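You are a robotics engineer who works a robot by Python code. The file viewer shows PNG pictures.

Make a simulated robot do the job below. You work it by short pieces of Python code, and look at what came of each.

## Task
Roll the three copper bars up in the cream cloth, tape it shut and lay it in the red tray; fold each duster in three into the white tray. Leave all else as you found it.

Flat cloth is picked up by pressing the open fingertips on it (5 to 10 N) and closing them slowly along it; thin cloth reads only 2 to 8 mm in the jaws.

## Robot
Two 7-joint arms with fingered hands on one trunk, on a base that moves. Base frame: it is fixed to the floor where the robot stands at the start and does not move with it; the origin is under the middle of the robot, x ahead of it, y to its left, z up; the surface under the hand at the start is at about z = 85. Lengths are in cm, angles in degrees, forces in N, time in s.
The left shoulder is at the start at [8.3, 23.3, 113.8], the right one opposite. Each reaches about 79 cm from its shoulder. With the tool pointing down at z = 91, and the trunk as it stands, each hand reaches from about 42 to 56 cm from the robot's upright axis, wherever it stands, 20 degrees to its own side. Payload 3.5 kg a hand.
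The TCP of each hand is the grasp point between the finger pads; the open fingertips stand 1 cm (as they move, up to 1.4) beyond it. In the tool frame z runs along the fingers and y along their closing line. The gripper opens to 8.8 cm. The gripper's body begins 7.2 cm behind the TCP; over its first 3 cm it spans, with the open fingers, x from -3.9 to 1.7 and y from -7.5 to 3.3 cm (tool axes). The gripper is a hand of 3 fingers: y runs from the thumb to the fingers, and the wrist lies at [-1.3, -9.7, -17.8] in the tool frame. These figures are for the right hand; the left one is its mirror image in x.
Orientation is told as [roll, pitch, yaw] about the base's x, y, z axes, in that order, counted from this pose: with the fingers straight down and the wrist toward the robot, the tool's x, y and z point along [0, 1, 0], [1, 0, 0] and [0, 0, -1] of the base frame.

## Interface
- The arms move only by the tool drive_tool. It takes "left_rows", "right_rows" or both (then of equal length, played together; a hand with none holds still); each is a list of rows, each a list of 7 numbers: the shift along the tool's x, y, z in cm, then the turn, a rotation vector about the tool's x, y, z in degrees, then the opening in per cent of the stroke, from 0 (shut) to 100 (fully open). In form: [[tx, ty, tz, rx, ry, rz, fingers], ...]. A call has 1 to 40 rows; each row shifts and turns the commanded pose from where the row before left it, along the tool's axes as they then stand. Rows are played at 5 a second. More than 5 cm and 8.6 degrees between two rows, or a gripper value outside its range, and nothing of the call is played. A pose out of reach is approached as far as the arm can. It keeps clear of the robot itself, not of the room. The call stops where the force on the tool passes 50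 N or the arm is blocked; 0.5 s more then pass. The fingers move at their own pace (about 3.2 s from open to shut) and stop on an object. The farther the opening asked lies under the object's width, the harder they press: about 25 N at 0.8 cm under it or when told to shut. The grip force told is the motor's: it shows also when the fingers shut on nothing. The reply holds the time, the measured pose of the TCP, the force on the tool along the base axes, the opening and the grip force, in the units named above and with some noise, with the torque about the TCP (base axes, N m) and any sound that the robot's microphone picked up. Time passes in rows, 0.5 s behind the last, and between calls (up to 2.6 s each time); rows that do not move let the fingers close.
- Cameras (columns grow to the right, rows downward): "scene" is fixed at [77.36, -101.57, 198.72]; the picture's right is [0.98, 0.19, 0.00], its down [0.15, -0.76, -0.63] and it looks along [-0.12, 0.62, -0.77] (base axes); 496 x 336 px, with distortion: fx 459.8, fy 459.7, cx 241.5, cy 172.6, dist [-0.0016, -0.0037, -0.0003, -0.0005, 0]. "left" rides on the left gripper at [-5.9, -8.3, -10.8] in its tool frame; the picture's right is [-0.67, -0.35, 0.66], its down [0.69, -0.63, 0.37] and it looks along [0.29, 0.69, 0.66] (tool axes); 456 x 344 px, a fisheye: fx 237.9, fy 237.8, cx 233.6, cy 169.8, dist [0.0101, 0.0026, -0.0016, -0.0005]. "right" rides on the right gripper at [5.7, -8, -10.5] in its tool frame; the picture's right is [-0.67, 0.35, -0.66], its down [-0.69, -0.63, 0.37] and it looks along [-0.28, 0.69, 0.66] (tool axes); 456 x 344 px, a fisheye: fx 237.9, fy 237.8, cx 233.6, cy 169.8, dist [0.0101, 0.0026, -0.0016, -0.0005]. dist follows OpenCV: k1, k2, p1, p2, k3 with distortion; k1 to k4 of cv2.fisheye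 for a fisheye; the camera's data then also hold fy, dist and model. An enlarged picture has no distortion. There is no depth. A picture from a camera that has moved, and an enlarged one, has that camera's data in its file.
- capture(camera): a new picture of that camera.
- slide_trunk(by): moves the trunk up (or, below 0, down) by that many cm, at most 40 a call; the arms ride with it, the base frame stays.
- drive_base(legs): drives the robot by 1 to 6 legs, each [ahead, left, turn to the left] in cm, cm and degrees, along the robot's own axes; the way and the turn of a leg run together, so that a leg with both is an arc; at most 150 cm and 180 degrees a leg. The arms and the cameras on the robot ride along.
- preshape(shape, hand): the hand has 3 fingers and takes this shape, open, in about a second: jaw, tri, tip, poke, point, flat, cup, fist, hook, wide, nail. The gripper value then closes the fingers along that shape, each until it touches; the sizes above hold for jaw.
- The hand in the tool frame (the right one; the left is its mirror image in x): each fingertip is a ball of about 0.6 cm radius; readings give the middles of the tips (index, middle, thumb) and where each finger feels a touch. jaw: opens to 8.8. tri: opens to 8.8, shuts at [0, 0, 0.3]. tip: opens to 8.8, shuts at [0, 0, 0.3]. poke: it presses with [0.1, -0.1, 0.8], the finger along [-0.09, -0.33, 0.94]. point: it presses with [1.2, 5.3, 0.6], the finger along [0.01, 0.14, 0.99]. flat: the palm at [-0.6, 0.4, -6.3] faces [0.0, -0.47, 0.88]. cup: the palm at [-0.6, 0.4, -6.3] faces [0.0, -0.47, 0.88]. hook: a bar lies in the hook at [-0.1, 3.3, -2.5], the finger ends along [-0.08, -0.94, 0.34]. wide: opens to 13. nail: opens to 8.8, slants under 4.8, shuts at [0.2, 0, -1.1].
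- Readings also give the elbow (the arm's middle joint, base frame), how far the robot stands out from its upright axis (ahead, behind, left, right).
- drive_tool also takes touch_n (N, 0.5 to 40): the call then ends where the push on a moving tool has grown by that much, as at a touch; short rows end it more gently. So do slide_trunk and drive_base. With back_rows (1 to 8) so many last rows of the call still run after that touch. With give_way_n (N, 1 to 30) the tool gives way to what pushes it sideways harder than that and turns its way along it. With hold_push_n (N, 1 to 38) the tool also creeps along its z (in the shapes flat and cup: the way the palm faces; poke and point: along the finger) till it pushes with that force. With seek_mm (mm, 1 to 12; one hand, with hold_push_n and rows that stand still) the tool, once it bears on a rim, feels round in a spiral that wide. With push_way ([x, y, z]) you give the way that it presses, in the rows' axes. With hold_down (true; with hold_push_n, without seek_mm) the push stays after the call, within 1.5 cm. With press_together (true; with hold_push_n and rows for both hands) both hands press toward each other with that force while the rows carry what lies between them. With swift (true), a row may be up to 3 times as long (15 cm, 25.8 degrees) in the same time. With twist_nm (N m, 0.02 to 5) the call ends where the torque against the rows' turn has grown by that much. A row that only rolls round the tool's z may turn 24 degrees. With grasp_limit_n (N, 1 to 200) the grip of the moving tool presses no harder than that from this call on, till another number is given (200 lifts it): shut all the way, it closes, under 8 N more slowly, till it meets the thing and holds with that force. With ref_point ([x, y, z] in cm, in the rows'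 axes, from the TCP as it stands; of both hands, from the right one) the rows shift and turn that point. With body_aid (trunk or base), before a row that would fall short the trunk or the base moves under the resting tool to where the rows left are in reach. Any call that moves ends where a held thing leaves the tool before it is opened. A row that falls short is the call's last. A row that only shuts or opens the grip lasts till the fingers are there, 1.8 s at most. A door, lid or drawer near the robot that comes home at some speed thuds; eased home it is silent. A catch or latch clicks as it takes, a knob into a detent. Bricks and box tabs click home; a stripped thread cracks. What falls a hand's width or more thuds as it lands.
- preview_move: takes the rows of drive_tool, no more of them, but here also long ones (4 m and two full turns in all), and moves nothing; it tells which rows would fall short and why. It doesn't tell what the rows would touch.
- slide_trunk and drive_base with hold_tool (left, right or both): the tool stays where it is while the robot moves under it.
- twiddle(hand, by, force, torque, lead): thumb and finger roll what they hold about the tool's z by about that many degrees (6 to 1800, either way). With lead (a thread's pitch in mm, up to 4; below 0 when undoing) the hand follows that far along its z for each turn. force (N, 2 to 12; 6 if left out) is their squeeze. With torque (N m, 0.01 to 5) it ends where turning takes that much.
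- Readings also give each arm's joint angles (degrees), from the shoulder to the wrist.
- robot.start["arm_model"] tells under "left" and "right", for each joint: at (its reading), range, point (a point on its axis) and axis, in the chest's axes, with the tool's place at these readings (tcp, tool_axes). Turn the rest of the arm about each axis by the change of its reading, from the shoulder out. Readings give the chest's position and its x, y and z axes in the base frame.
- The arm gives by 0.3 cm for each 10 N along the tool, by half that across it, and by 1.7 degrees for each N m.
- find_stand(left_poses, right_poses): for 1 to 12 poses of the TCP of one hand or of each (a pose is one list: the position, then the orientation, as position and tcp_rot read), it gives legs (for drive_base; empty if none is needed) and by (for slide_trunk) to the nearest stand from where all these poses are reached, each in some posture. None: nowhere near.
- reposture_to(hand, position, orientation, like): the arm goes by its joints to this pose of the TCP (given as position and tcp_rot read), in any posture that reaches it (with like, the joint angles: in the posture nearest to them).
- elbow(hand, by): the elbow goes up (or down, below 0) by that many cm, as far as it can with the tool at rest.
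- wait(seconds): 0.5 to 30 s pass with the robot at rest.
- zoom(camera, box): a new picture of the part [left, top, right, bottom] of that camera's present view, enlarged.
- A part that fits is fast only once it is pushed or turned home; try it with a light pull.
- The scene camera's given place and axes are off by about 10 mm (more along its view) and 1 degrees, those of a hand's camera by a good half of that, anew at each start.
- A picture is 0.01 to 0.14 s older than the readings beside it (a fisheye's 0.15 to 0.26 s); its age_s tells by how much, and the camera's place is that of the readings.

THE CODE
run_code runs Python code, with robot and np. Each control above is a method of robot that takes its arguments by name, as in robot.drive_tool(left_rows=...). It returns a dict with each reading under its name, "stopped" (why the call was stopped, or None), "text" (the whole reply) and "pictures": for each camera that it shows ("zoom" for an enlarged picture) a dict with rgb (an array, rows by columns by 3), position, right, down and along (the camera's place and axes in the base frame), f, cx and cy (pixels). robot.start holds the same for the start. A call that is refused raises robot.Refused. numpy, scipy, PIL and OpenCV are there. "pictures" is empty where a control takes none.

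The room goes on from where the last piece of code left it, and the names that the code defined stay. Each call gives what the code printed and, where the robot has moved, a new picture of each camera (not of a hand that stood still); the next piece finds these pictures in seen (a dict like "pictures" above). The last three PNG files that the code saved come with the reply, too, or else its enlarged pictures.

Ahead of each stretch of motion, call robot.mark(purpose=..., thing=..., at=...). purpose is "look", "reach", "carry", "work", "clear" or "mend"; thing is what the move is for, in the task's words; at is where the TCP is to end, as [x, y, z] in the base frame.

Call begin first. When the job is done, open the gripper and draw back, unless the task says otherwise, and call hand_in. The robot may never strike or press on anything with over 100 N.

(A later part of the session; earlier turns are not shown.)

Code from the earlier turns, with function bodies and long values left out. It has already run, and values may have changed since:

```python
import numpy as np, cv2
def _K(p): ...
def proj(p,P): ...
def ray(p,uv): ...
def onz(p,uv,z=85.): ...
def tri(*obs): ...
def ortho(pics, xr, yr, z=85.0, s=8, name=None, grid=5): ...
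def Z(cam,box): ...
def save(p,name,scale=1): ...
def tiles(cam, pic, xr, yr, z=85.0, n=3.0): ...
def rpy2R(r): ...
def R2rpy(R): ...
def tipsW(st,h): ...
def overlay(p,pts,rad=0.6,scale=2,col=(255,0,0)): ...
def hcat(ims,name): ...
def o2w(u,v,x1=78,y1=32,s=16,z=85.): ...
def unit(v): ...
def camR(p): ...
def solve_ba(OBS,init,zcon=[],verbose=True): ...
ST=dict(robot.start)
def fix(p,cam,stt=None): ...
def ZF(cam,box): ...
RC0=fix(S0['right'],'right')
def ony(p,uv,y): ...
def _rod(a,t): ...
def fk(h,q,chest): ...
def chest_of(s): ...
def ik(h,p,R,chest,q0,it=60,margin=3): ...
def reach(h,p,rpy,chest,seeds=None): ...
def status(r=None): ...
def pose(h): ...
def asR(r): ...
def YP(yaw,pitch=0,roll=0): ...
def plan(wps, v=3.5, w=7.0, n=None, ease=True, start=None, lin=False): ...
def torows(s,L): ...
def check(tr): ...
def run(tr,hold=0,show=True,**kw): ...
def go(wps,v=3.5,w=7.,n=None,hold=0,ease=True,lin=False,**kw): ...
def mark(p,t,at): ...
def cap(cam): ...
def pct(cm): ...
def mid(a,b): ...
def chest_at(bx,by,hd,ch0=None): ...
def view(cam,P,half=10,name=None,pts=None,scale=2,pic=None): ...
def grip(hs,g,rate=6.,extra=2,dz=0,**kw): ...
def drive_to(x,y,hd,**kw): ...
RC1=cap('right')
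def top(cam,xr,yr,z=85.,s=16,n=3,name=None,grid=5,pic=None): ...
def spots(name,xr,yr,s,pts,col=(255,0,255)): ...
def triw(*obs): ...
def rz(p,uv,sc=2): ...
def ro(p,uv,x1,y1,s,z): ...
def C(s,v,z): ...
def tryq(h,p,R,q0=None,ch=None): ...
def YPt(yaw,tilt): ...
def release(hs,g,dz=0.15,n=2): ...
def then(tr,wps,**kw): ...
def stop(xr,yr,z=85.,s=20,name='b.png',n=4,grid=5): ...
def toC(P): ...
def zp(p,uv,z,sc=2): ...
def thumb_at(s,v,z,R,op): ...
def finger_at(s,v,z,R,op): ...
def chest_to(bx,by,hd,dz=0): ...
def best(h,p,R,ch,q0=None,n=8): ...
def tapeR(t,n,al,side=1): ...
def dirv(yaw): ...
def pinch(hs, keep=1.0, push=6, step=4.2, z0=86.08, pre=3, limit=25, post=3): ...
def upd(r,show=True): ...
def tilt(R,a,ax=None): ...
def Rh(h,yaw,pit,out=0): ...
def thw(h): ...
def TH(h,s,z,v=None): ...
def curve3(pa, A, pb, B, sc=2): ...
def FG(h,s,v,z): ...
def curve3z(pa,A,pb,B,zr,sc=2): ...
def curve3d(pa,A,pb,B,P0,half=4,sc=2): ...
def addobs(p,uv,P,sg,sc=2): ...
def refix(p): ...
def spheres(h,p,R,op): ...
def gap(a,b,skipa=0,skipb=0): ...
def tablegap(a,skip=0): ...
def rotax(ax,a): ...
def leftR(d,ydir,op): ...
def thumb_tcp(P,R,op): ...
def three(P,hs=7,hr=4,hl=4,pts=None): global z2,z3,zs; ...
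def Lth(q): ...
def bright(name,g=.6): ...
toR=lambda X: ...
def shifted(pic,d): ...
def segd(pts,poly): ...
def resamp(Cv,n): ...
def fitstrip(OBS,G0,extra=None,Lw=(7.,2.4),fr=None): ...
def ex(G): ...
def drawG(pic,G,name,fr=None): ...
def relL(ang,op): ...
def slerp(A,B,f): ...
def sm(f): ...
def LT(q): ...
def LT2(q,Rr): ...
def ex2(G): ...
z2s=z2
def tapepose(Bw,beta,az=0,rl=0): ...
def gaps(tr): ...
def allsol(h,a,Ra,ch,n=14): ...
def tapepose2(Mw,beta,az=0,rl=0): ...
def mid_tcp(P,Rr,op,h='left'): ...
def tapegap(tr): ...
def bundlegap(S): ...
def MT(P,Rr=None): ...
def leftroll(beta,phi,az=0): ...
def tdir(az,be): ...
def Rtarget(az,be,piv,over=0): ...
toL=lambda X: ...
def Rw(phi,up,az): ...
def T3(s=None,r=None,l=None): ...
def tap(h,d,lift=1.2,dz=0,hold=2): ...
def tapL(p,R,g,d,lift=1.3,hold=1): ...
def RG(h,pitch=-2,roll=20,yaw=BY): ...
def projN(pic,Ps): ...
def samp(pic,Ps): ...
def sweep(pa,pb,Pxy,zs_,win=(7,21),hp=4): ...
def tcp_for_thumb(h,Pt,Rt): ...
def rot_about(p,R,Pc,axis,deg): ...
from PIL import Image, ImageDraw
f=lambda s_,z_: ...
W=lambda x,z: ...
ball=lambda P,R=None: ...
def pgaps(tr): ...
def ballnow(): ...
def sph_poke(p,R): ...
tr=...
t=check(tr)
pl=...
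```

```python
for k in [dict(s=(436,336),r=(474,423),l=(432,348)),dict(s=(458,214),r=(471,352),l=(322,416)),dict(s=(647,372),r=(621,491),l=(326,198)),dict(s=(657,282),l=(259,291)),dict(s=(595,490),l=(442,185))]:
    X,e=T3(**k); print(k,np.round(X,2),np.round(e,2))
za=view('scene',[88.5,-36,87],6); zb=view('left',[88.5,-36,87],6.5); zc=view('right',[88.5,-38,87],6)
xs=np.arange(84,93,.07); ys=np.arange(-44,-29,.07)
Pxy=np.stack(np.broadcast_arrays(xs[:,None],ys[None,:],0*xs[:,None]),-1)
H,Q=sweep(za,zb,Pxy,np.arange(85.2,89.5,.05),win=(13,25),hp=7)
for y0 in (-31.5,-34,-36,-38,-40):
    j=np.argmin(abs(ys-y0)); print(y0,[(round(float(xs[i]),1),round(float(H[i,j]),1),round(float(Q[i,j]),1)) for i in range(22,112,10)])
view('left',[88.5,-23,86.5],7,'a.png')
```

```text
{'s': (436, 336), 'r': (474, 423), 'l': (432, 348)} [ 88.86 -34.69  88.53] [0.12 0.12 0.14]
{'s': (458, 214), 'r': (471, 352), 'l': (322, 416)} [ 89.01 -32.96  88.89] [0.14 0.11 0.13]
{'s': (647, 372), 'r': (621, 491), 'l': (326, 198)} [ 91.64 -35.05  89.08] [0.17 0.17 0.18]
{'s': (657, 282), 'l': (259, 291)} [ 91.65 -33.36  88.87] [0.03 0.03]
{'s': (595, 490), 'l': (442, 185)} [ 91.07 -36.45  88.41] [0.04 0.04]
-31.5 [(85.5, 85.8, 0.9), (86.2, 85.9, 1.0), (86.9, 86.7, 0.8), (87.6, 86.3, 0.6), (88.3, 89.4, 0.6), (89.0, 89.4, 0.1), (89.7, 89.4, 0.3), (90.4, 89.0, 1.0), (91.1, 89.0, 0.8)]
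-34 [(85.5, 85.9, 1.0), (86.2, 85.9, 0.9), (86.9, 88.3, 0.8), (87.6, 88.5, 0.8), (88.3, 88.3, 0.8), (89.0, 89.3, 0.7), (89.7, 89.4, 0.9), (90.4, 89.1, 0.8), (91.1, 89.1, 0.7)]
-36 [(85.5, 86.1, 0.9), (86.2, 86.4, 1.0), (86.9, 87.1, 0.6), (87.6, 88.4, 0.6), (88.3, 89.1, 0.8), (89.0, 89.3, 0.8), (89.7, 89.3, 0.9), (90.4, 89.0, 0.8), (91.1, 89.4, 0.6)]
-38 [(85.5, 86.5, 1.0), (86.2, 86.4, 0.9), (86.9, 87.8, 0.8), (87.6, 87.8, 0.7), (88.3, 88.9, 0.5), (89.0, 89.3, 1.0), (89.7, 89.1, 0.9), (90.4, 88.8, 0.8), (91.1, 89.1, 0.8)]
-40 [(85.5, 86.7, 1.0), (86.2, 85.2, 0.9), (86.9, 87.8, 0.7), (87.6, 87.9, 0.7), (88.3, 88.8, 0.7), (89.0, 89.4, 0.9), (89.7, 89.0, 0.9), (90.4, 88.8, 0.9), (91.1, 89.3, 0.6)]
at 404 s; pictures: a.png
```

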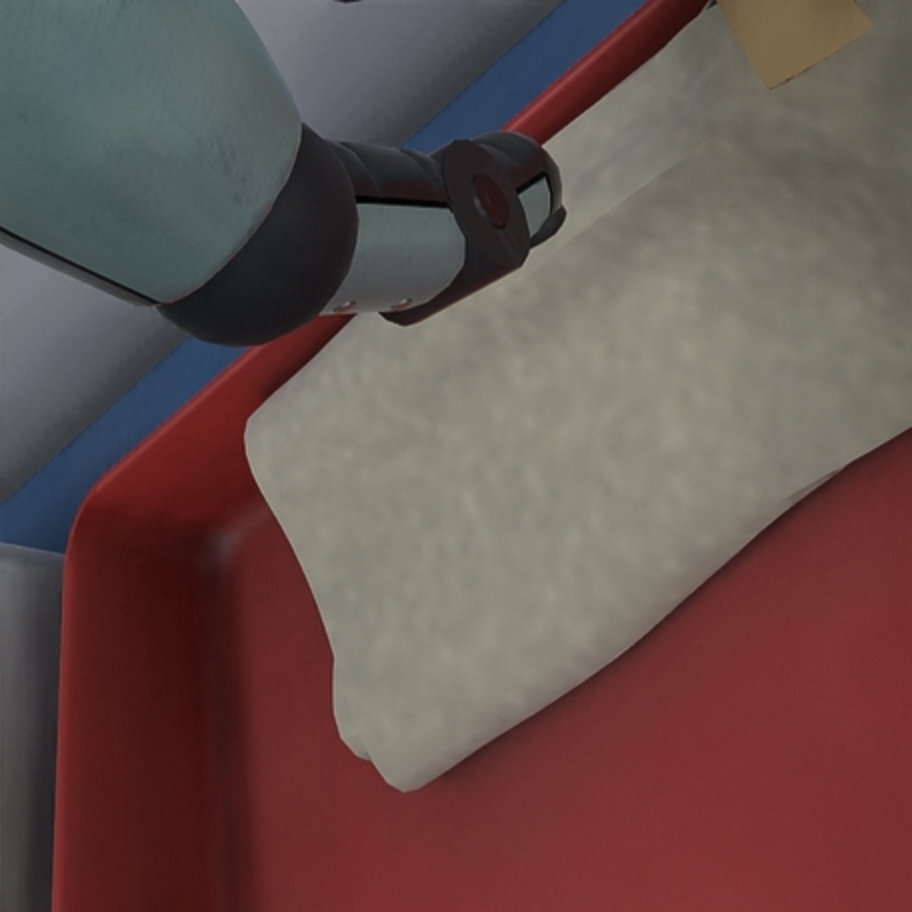

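```python
BOX=[((57,-20.5,85),(64.5,-6.5,92.5)),((59,-17,85),(63,-8,94.7)),((73,-11.5,85),(96.5,26,89.8)),((75,-51,85),(93.5,-13,88.9))]
def armclear(h,L,ch=None):
    ch=ch or chest_of(ST); q=np.array(ST[h+'_joint angles']); out=[]
    for p_,R_,g_ in L:
        q,e=tryq(h,p_,R_,q,ch); J=fk(h,q,ch)[2]; el=J[3]; wr=p_+R_@np.array([-1.3 if h=='right' else 1.3,-9.7,-17.8])
        pts=np.concatenate([np.linspace(J[1],el,6),np.linspace(el,wr,10)])
        dt=min(np.hypot(max(0,40.3+.075*a[1]-a[0]),max(0,a[2]-85)) for a in pts)-5.7
        db=min(np.linalg.norm(np.maximum(0,np.maximum(np.array(lo)-a,a-np.array(hi)))) for a in pts for lo,hi in BOX)-5.7
        out.append((dt,db,e))
    return np.round(np.array(out).min(0)[:2],1),round(max(o[2] for o in out),2)
RT=YP(-4.3,-27,0); pl,Rl=pose('left'); mark('mend','taped bundle',thumb_tcp(np.array([89.6,-33.9,87.3]),RT,5))
tr=plan({'left':[(thumb_tcp(np.array([89.3,-33.6,91.2]),RT,5),RT,pct(5)),(thumb_tcp(np.array([89.6,-33.9,89.7]),RT,5),RT,pct(5))]},v=[1.6,.9])
t=check(tr); print(armclear('left',tr['left']+[(thumb_tcp(np.array([89.3,-33.9,87.1]),RT,5),RT,0)]))
if 'every row' in t:
    run(tr); r=go({'left':[(thumb_tcp(np.array([89.3,-33.9,87.0]),RT,5),RT,None)]},v=.3,ease=False,touch_n=7)
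    print(np.round(tipsW(ST,'left'),2)); three(np.array([89,-33.5,87]),10,8,8)
```

```text
preview(6 rows): every row is in reach
left fingertips at the last pose, as now bent (base frame): [[94.8, -34.8, 92.3], [95.0, -33.4, 92.3], [89.8, -33.9, 89.8]]
(array([9.5, 3.5]), np.float64(0.02))
t 405.2 stopped: None | base [11.33, -44.45, -4.3]
  l [92.19, -34.1, 91.34] [0.2, -27.1, -4.4] F [-2.0, 1.6, 0.7] open 4.9 grip 0.0 q [73, 26, -38, 49, 27, -46, 57]
  r [68.01, -75.0, 94.8] [8.0, -11.6, 56.8] F [0.0, -1.1, -2.6] open 0.0 grip 0.1 q [53, 42, -1, 74, 119, -111, -6]
  > left joints allow a turn about the tool's z of: [20.0, -40.0]
t 407.3 stopped: stopped in row 8 (left hand): the force on the tool changed by as much as was asked; the commanded pose now lies on the row's line, as far along as the tool got | base [11.33, -44.45, -4.3]
  l [91.99, -34.12, 89.94] [0.2, -27.0, -4.4] F [-0.1, 1.7, 4.8] open 4.89 grip 0.2 q [72, 25, -38, 48, 25, -45, 57]
  r [67.99, -74.99, 94.81] [8.0, -11.6, 56.9] F [-0.2, -2.0, -2.3] open 0.0 grip 0.1 q [53, 42, -1, 74, 119, -111, -6]
  > left joints allow a turn about the tool's z of: [20.0, -40.0]
  > stopped in row 8 (left hand): the force on the tool changed by as much as was asked; the commanded pose now lies on the row's line, as far along as the tool got
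[[ 94.85 -34.83  91.02]
 [ 94.95 -33.36  91.15]
 [ 89.36 -33.96  88.3 ]]
at 407 s; pictures: scene, left, a.png, b.png, c.png
```

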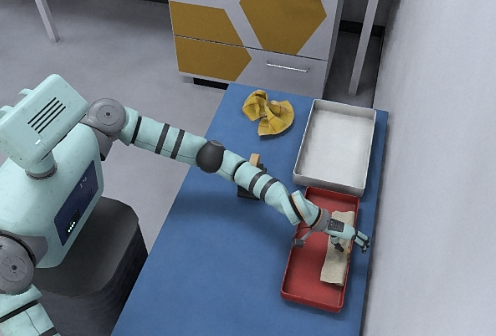

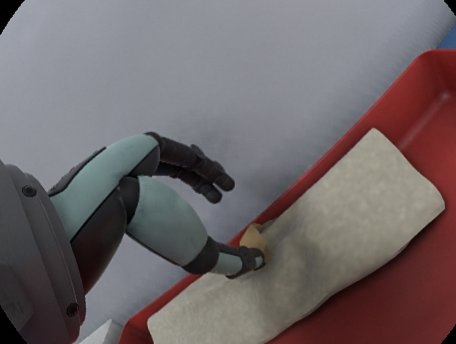

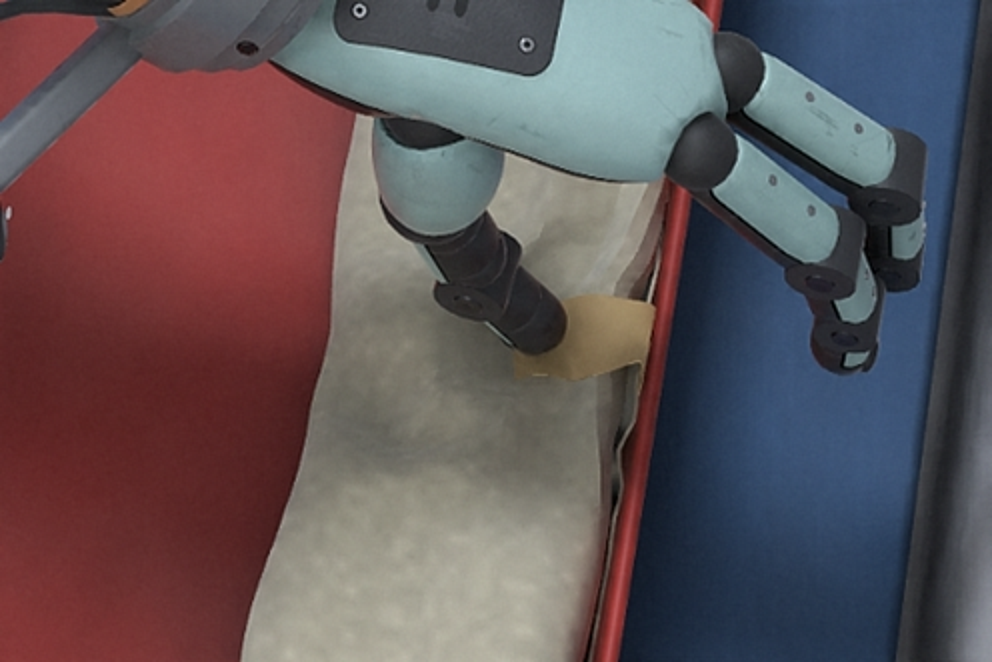

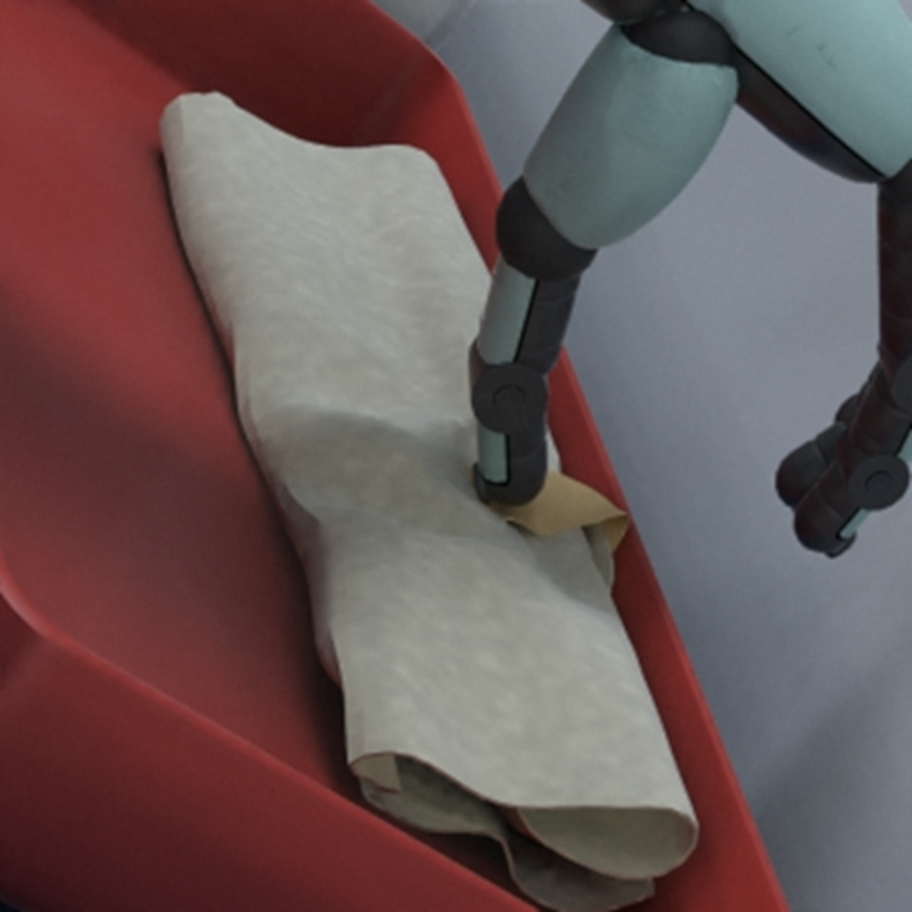

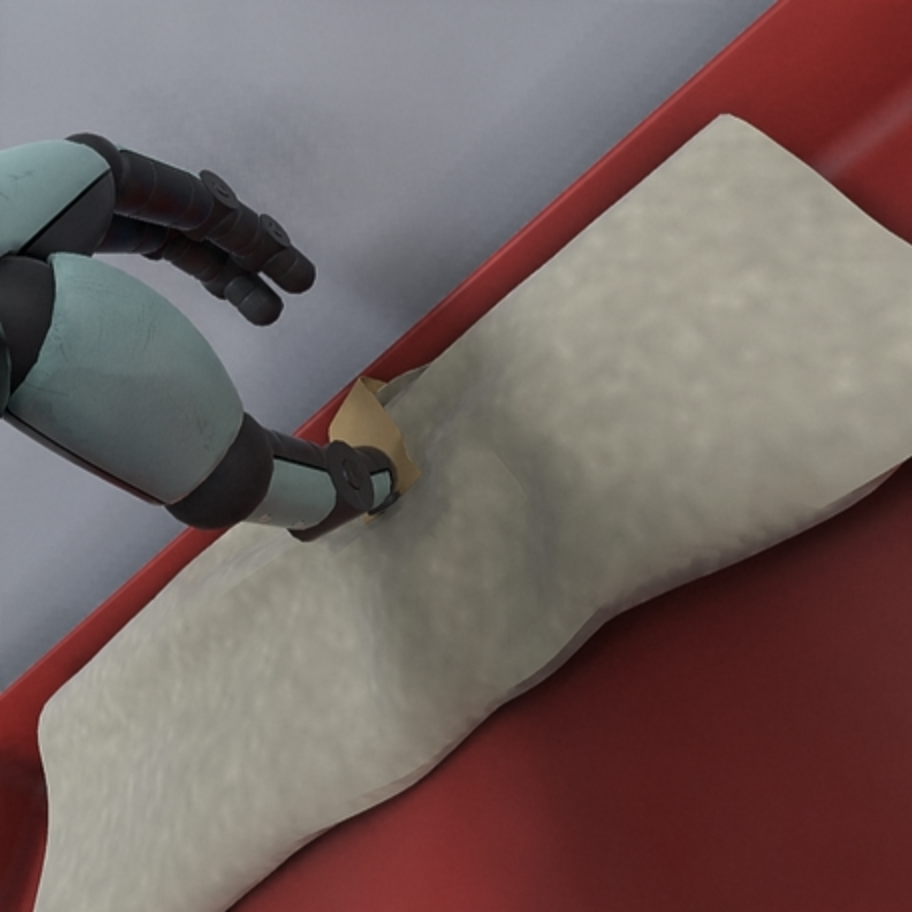

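```python
pl,Rl=pose('left'); mark('clear','taped bundle',[68,-31,101])
tr=plan({'left':[(pl+[-.3,0,2.5],Rl,None),(np.array([84,-33,98]),YP(-8,-18,0),None),(np.array([66,-32,102]),YP(-20,-8,0),None)]},v=[1.2,3,3.8])
t=check(tr); print(armclear('left',tr['left']))
if 'every row' in t: run(tr)
view('scene',[88.5,-32,87],13,'a.png'); view('scene',[60,17,86],15,'b.png'); view('right',[52,-82,86],10,'c.png')
```

```text
preview(12 rows): every row is in reach
left fingertips at the last pose, as now bent (base frame): [[68.8, -33.4, 102.0], [69.3, -32.1, 101.9], [63.2, -30.8, 101.2]]
(array([11.1,  4.1]), np.float64(0.01))
t 410.9 stopped: None | base [11.33, -44.45, -4.3]
  l [66.06, -31.88, 101.84] [-0.3, -8.2, -19.8] F [2.3, 1.0, -1.1] open 4.98 grip 0.1 q [60, 54, -26, 119, 85, -108, 77]
  r [68.01, -74.96, 94.81] [8.0, -11.5, 56.8] F [0.1, -1.5, -0.6] open 0.0 grip 0.1 q [53, 42, -1, 74, 119, -111, -6]
  > left joints allow a turn about the tool's z of: [120.0, -60.0]
at 411 s; pictures: scene, left, a.png, b.png, c.png
```

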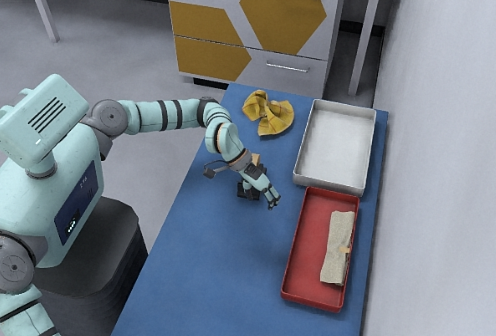

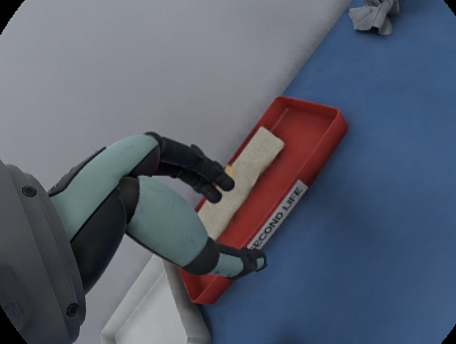

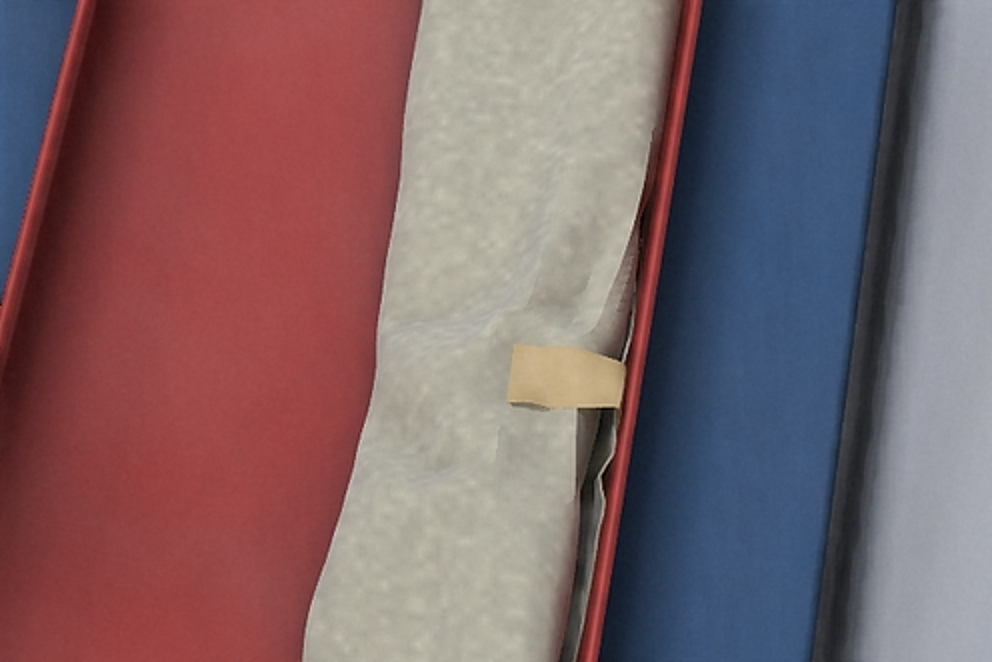

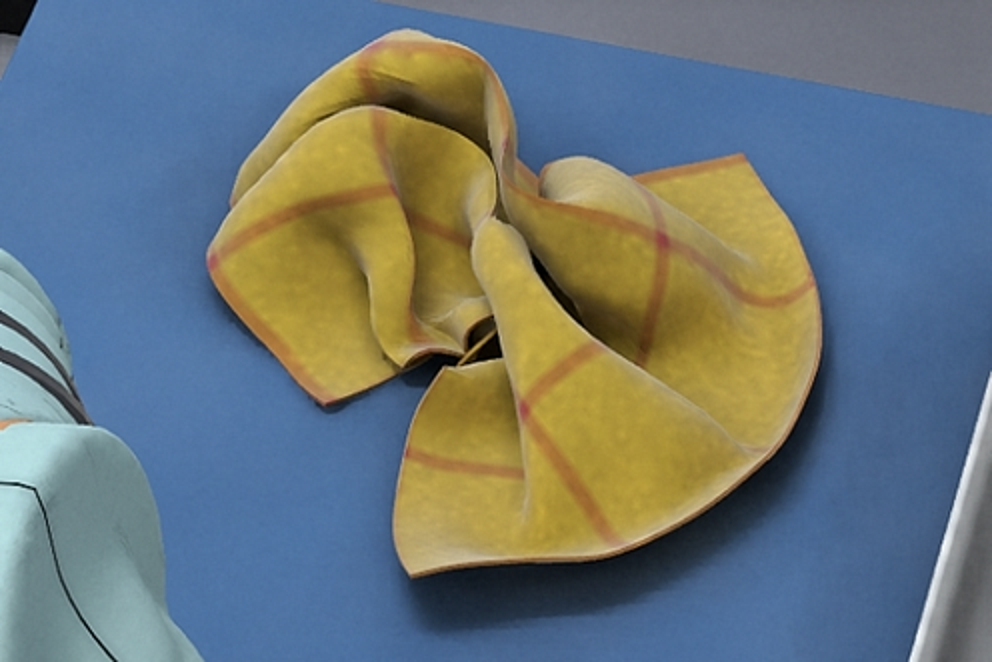

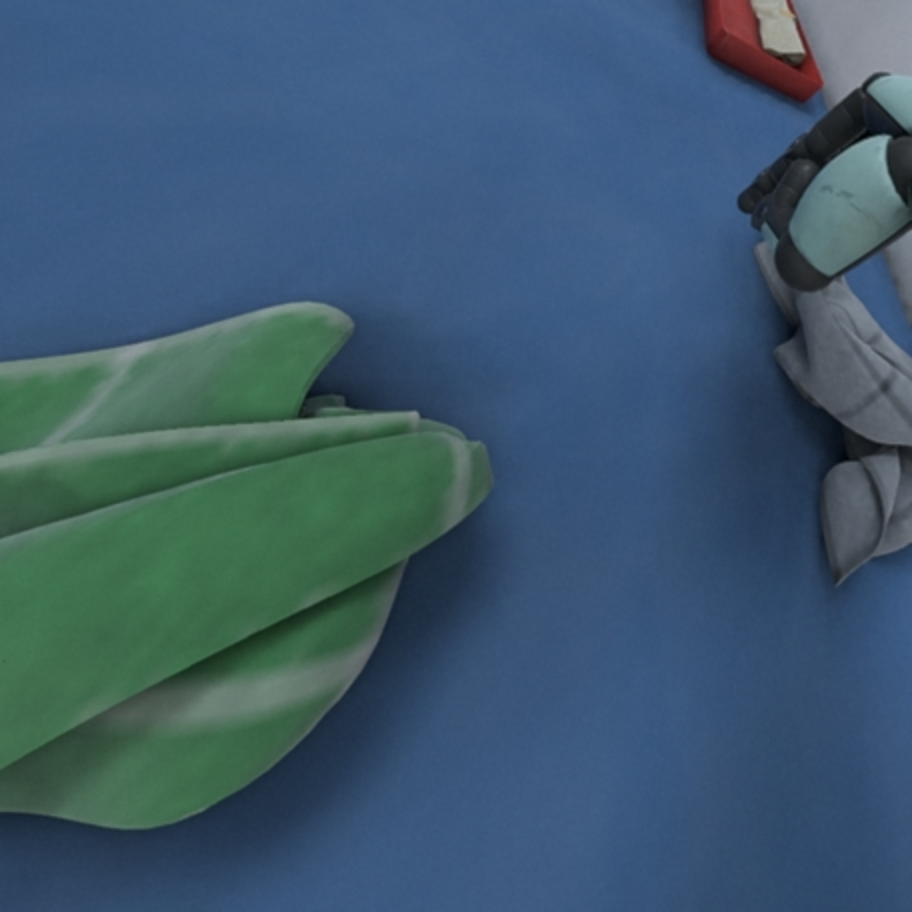

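```python
GR0=view('right',[52,-82,86],10); GRfull=cap('right')
three(np.array([90,-33.8,88.3]),4,4,4)
```

```text
at 411 s; pictures: a.png, b.png, c.png
```

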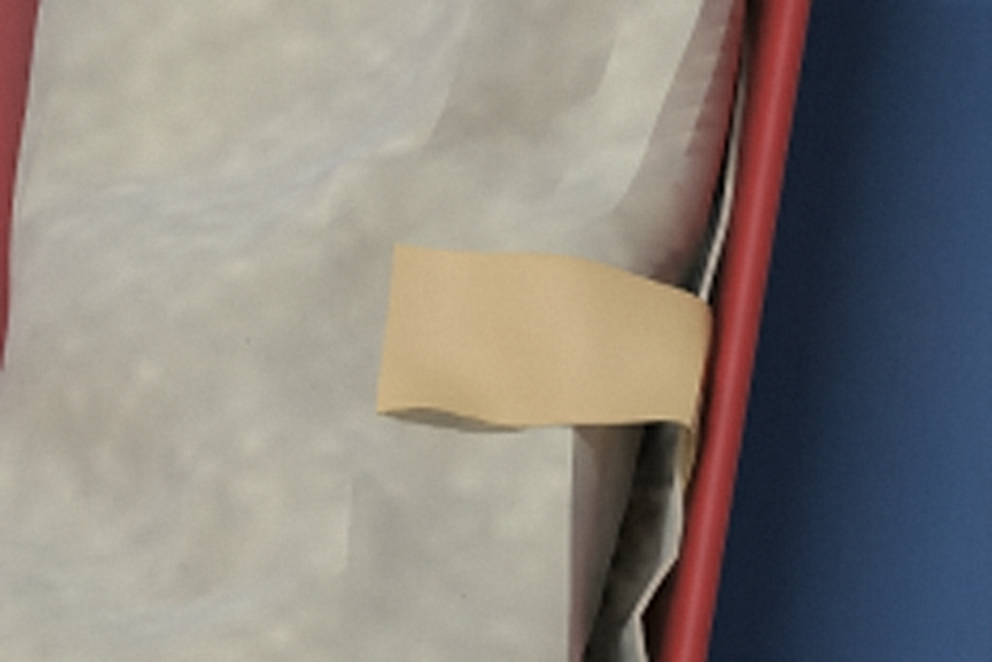

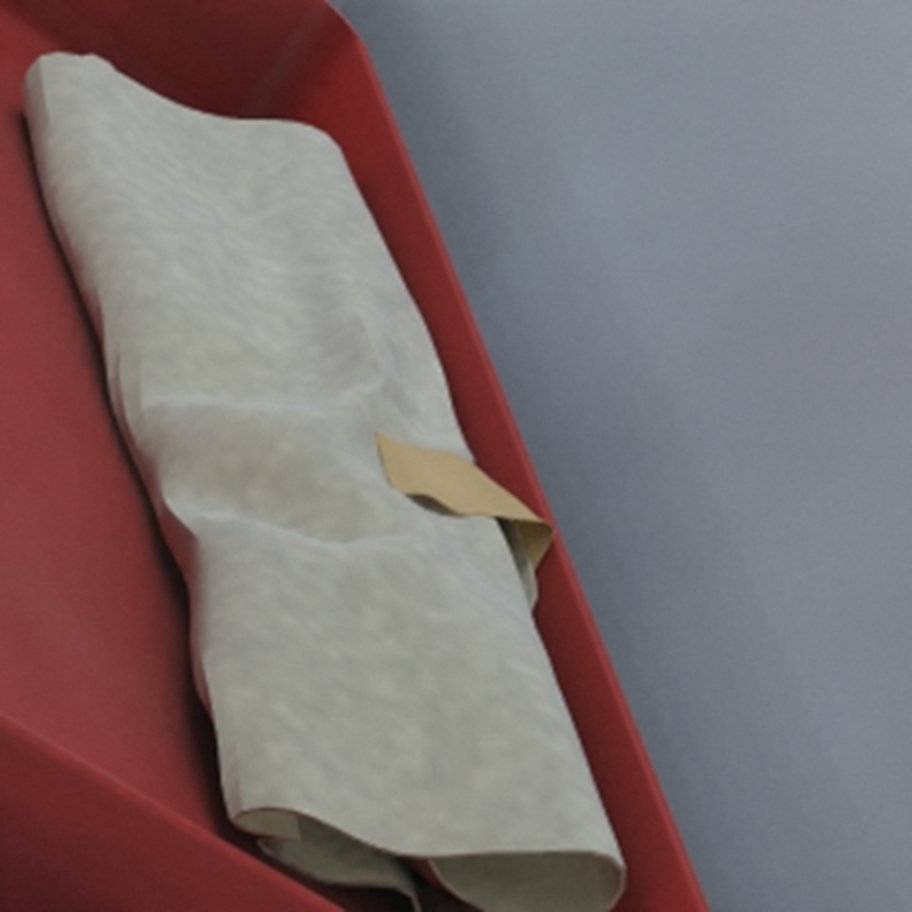

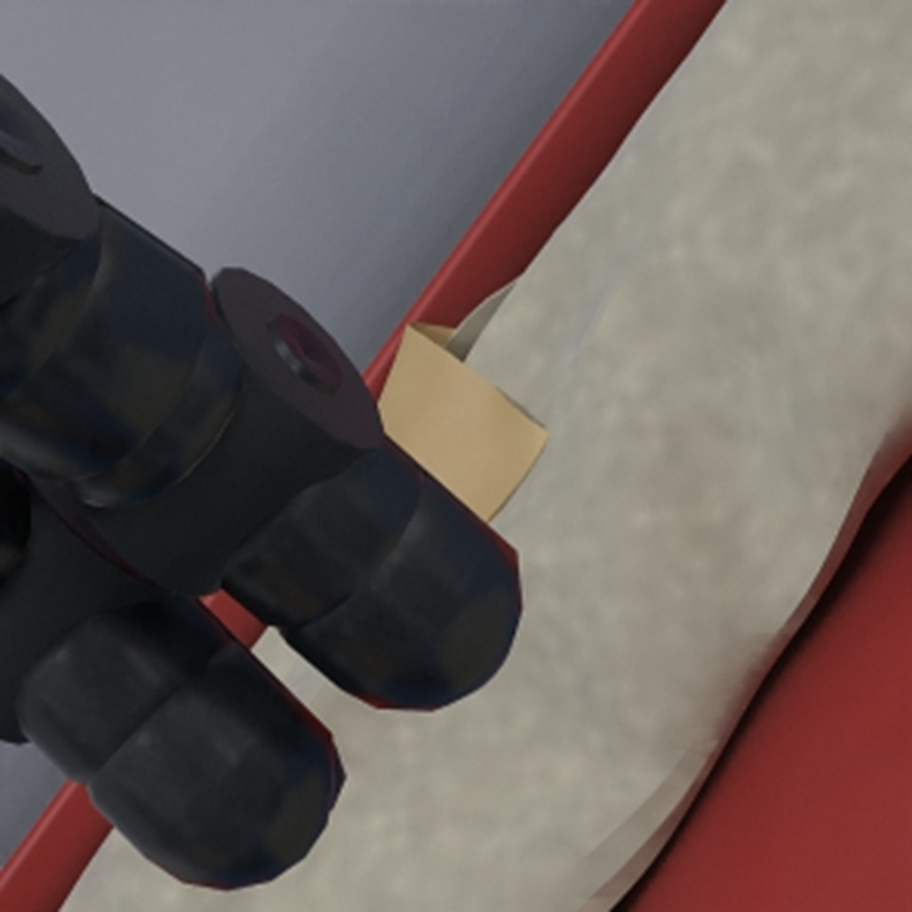

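```python
view('right',[82,-81,86],9,'a.png'); view('left',[82,-81,86],10,'b.png')
Image.fromarray(GRfull['rgb']).resize((912,688),Image.BICUBIC).save('c.png')
```

```text
at 411 s; pictures: a.png, b.png, c.png
```

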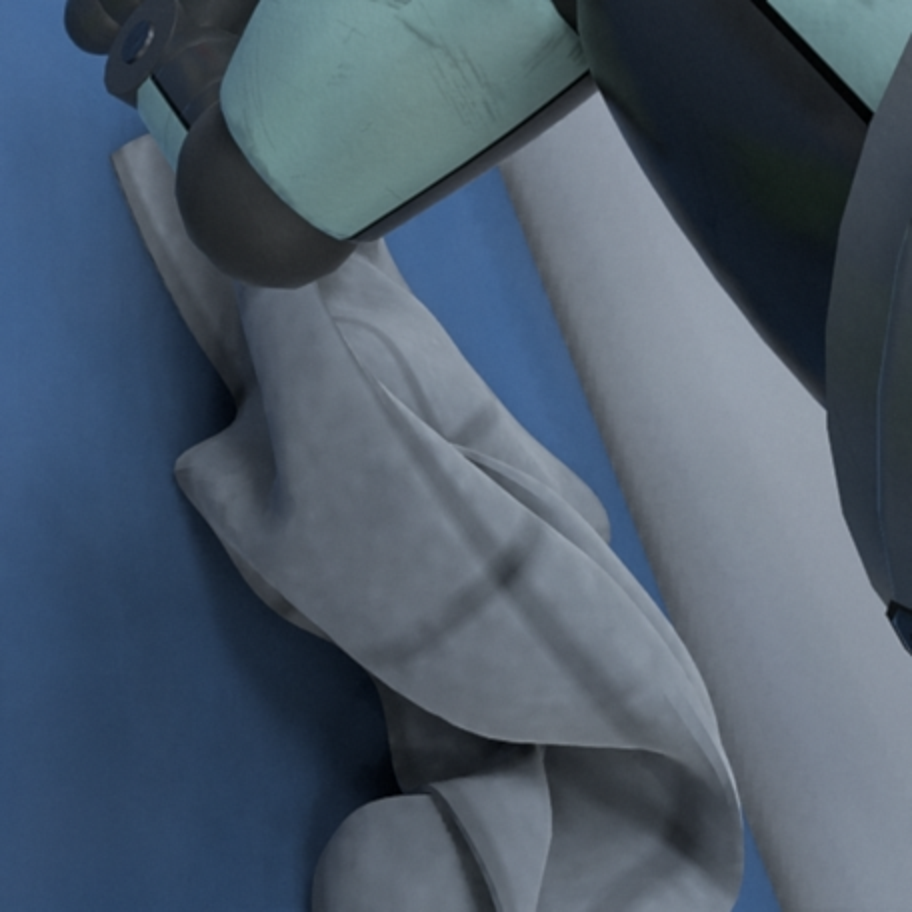

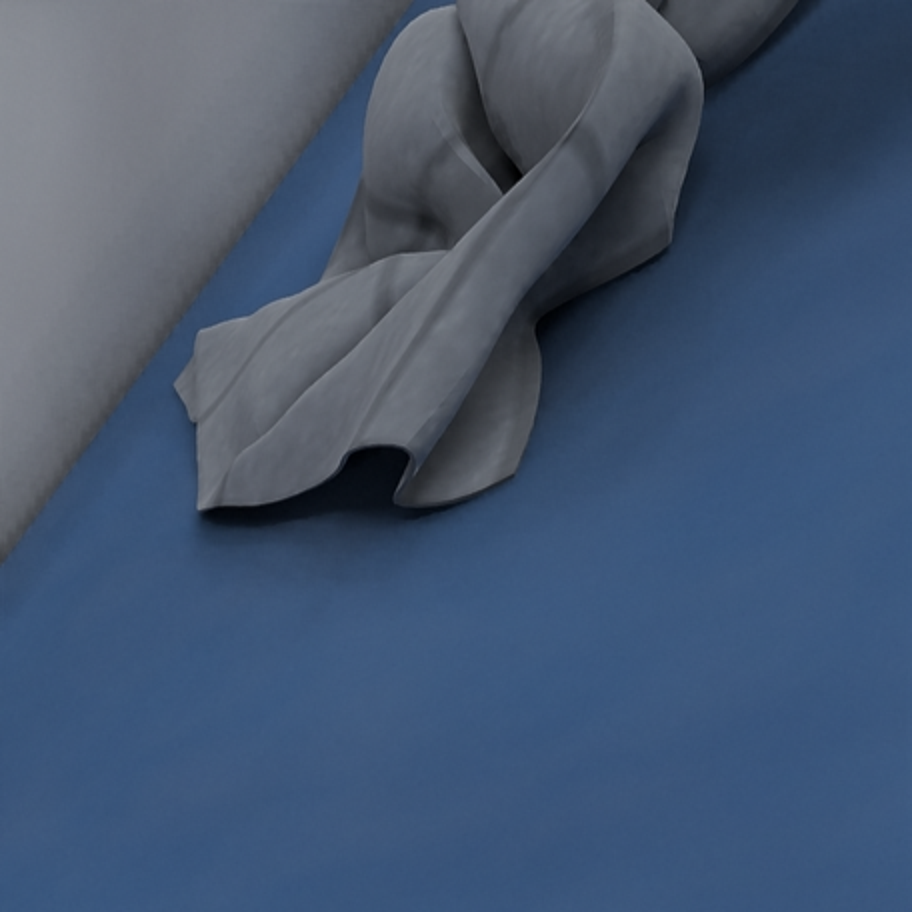

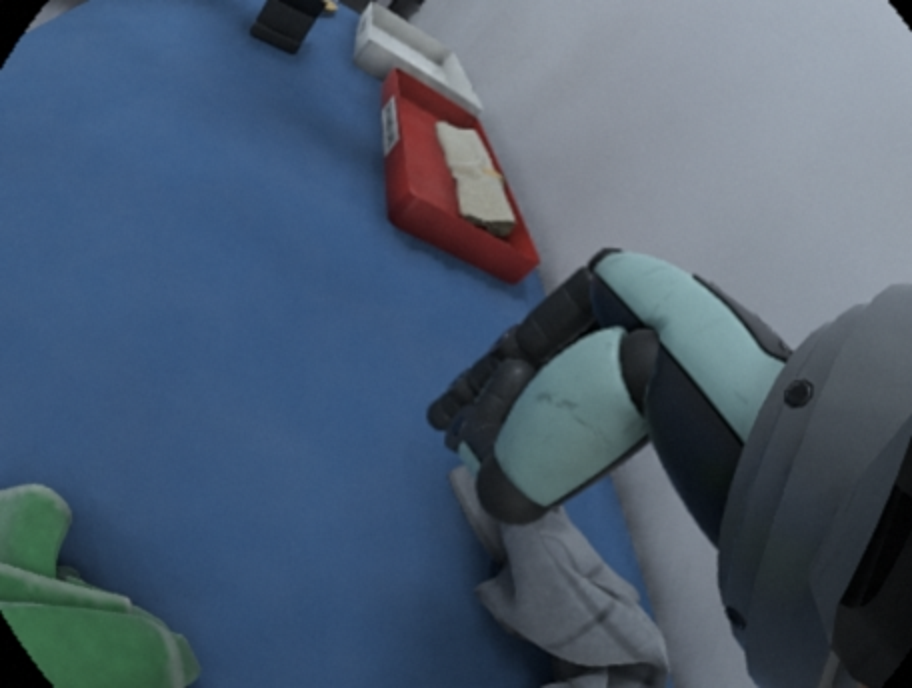

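```python
def enh(z,name,lo=1,hi=99.5,sc=2):
    a=z['rgb'].astype(float); l,h_=np.percentile(a,[lo,hi]); Image.fromarray(np.clip((a-l)/(h_-l)*255,0,255).astype('uint8')).resize((a.shape[1]*sc,a.shape[0]*sc),Image.BICUBIC).save(name)
enh(view('right',[81,-84,86.5],7),'a.png'); enh(view('left',[82,-76,86],6),'b.png'); enh(view('left',[81,-85,87],7),'c.png')
```

```text
at 411 s; pictures: a.png, b.png, c.png
```

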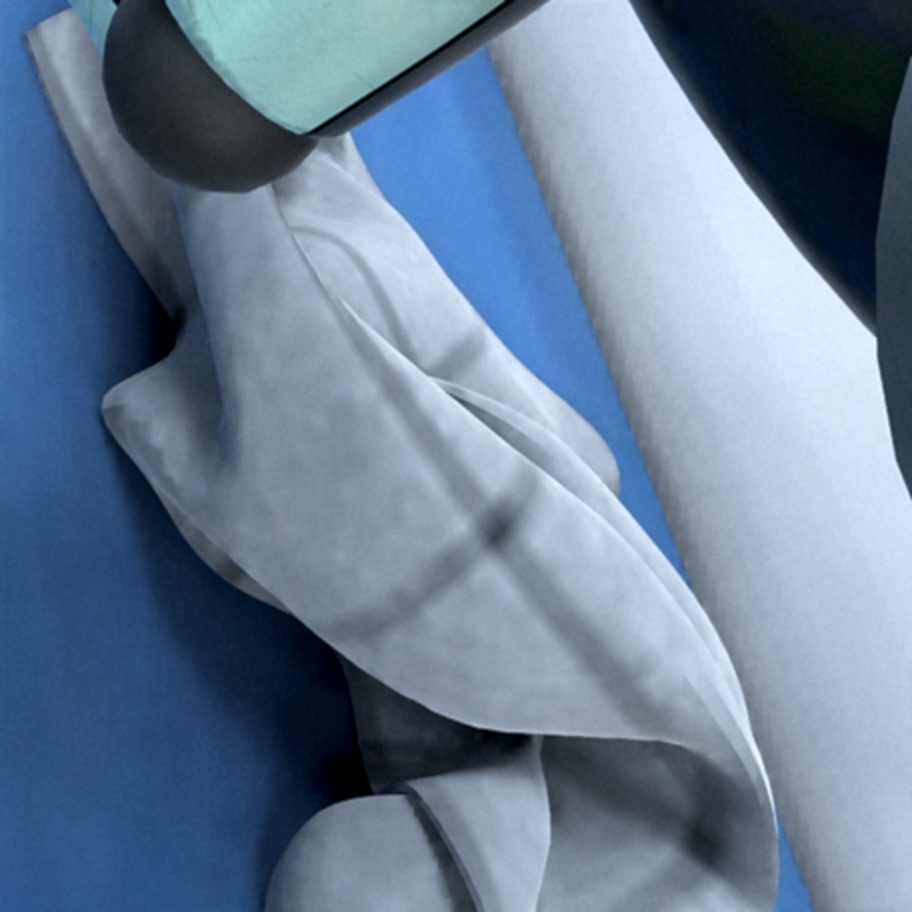

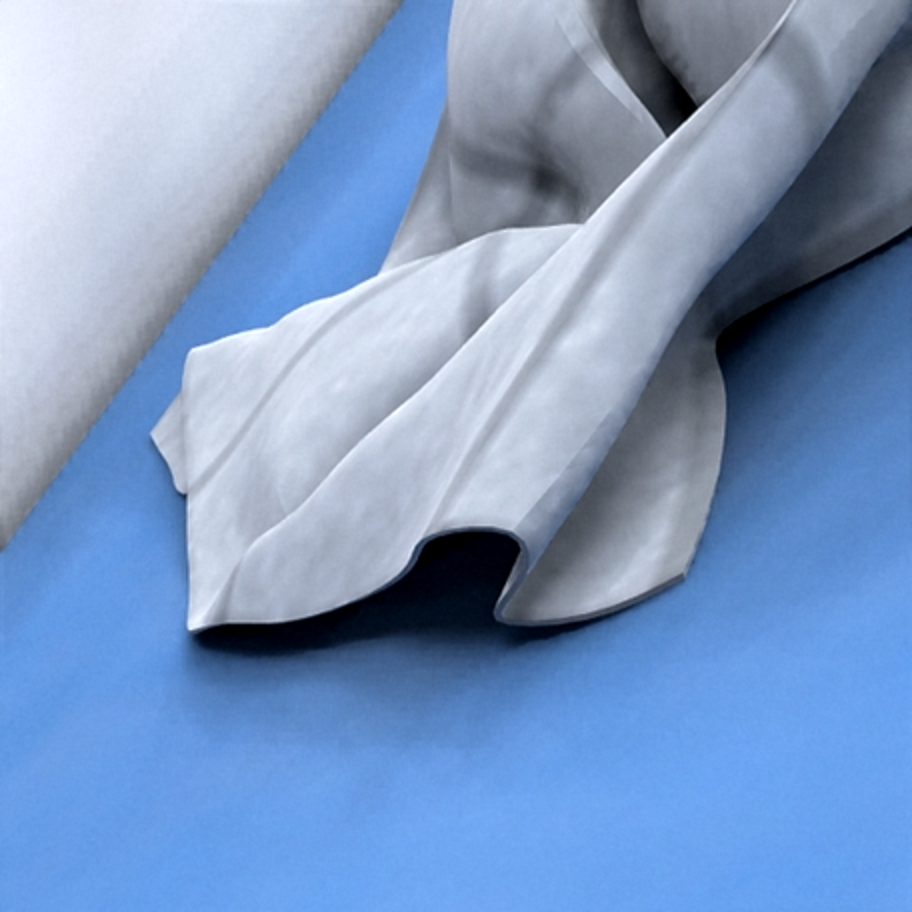

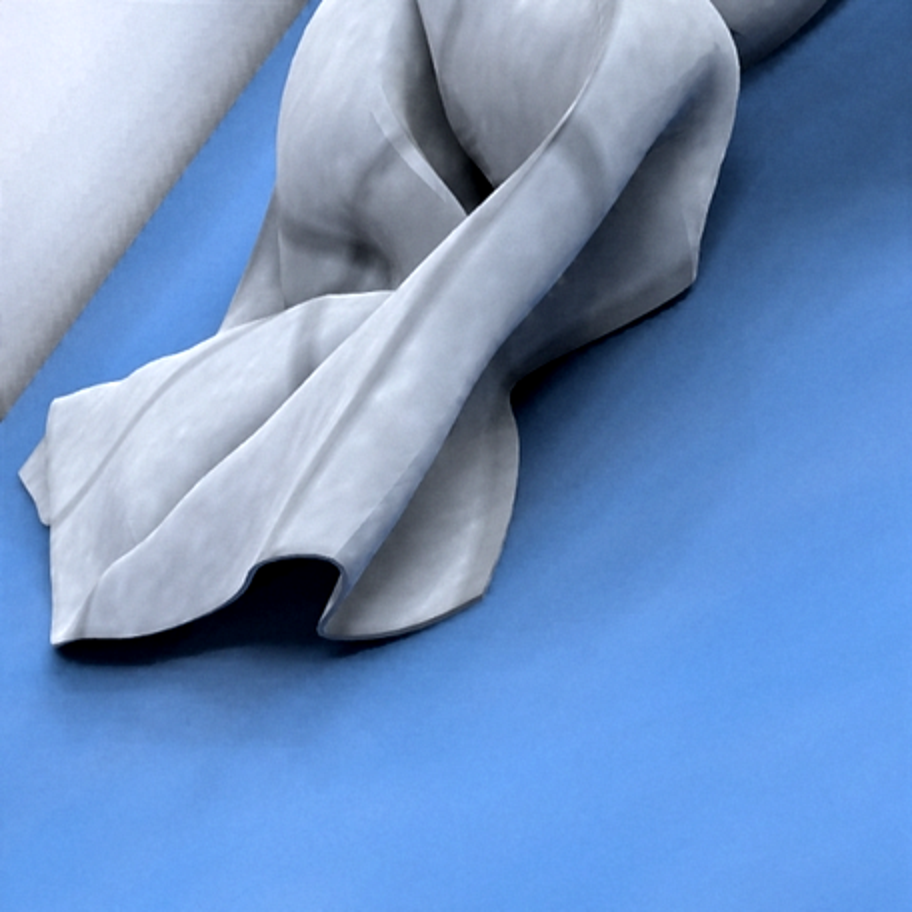

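```python
Image.fromarray(RC1['rgb']).resize((1140,860),Image.BICUBIC).save('a.png'); print(RC1['position'],RC1['along'])
Image.fromarray(RC0['rgb']).resize((1140,860),Image.BICUBIC).save('b.png'); print(RC0['position'],RC0['along'])
Image.fromarray(z2s['rgb']).resize((912,912),Image.BICUBIC).save('c.png')
for n in ['Ts','Tr','Tl','T','Ts2','Tsf','T2']: print(n,len(globals()[n]),np.round(globals()[n][0]['position'],0))
```

```text
[ 35.89 -57.43 120.22] [ 0.65 -0.36 -0.67]
[ 37.34 -25.66 120.21] [ 0.69 -0.29 -0.66]
Ts 7 [  76. -101.  200.]
Tr 6 [ 38. -26. 119.]
Tl 6 [ 45.   6. 124.]
T 5 [ 40. -25. 106.]
Ts2 8 [  76. -101.  200.]
Tsf 8 [  76. -101.  200.]
T2 5 [ 36. -57. 120.]
at 411 s; pictures: a.png, b.png, c.png
```

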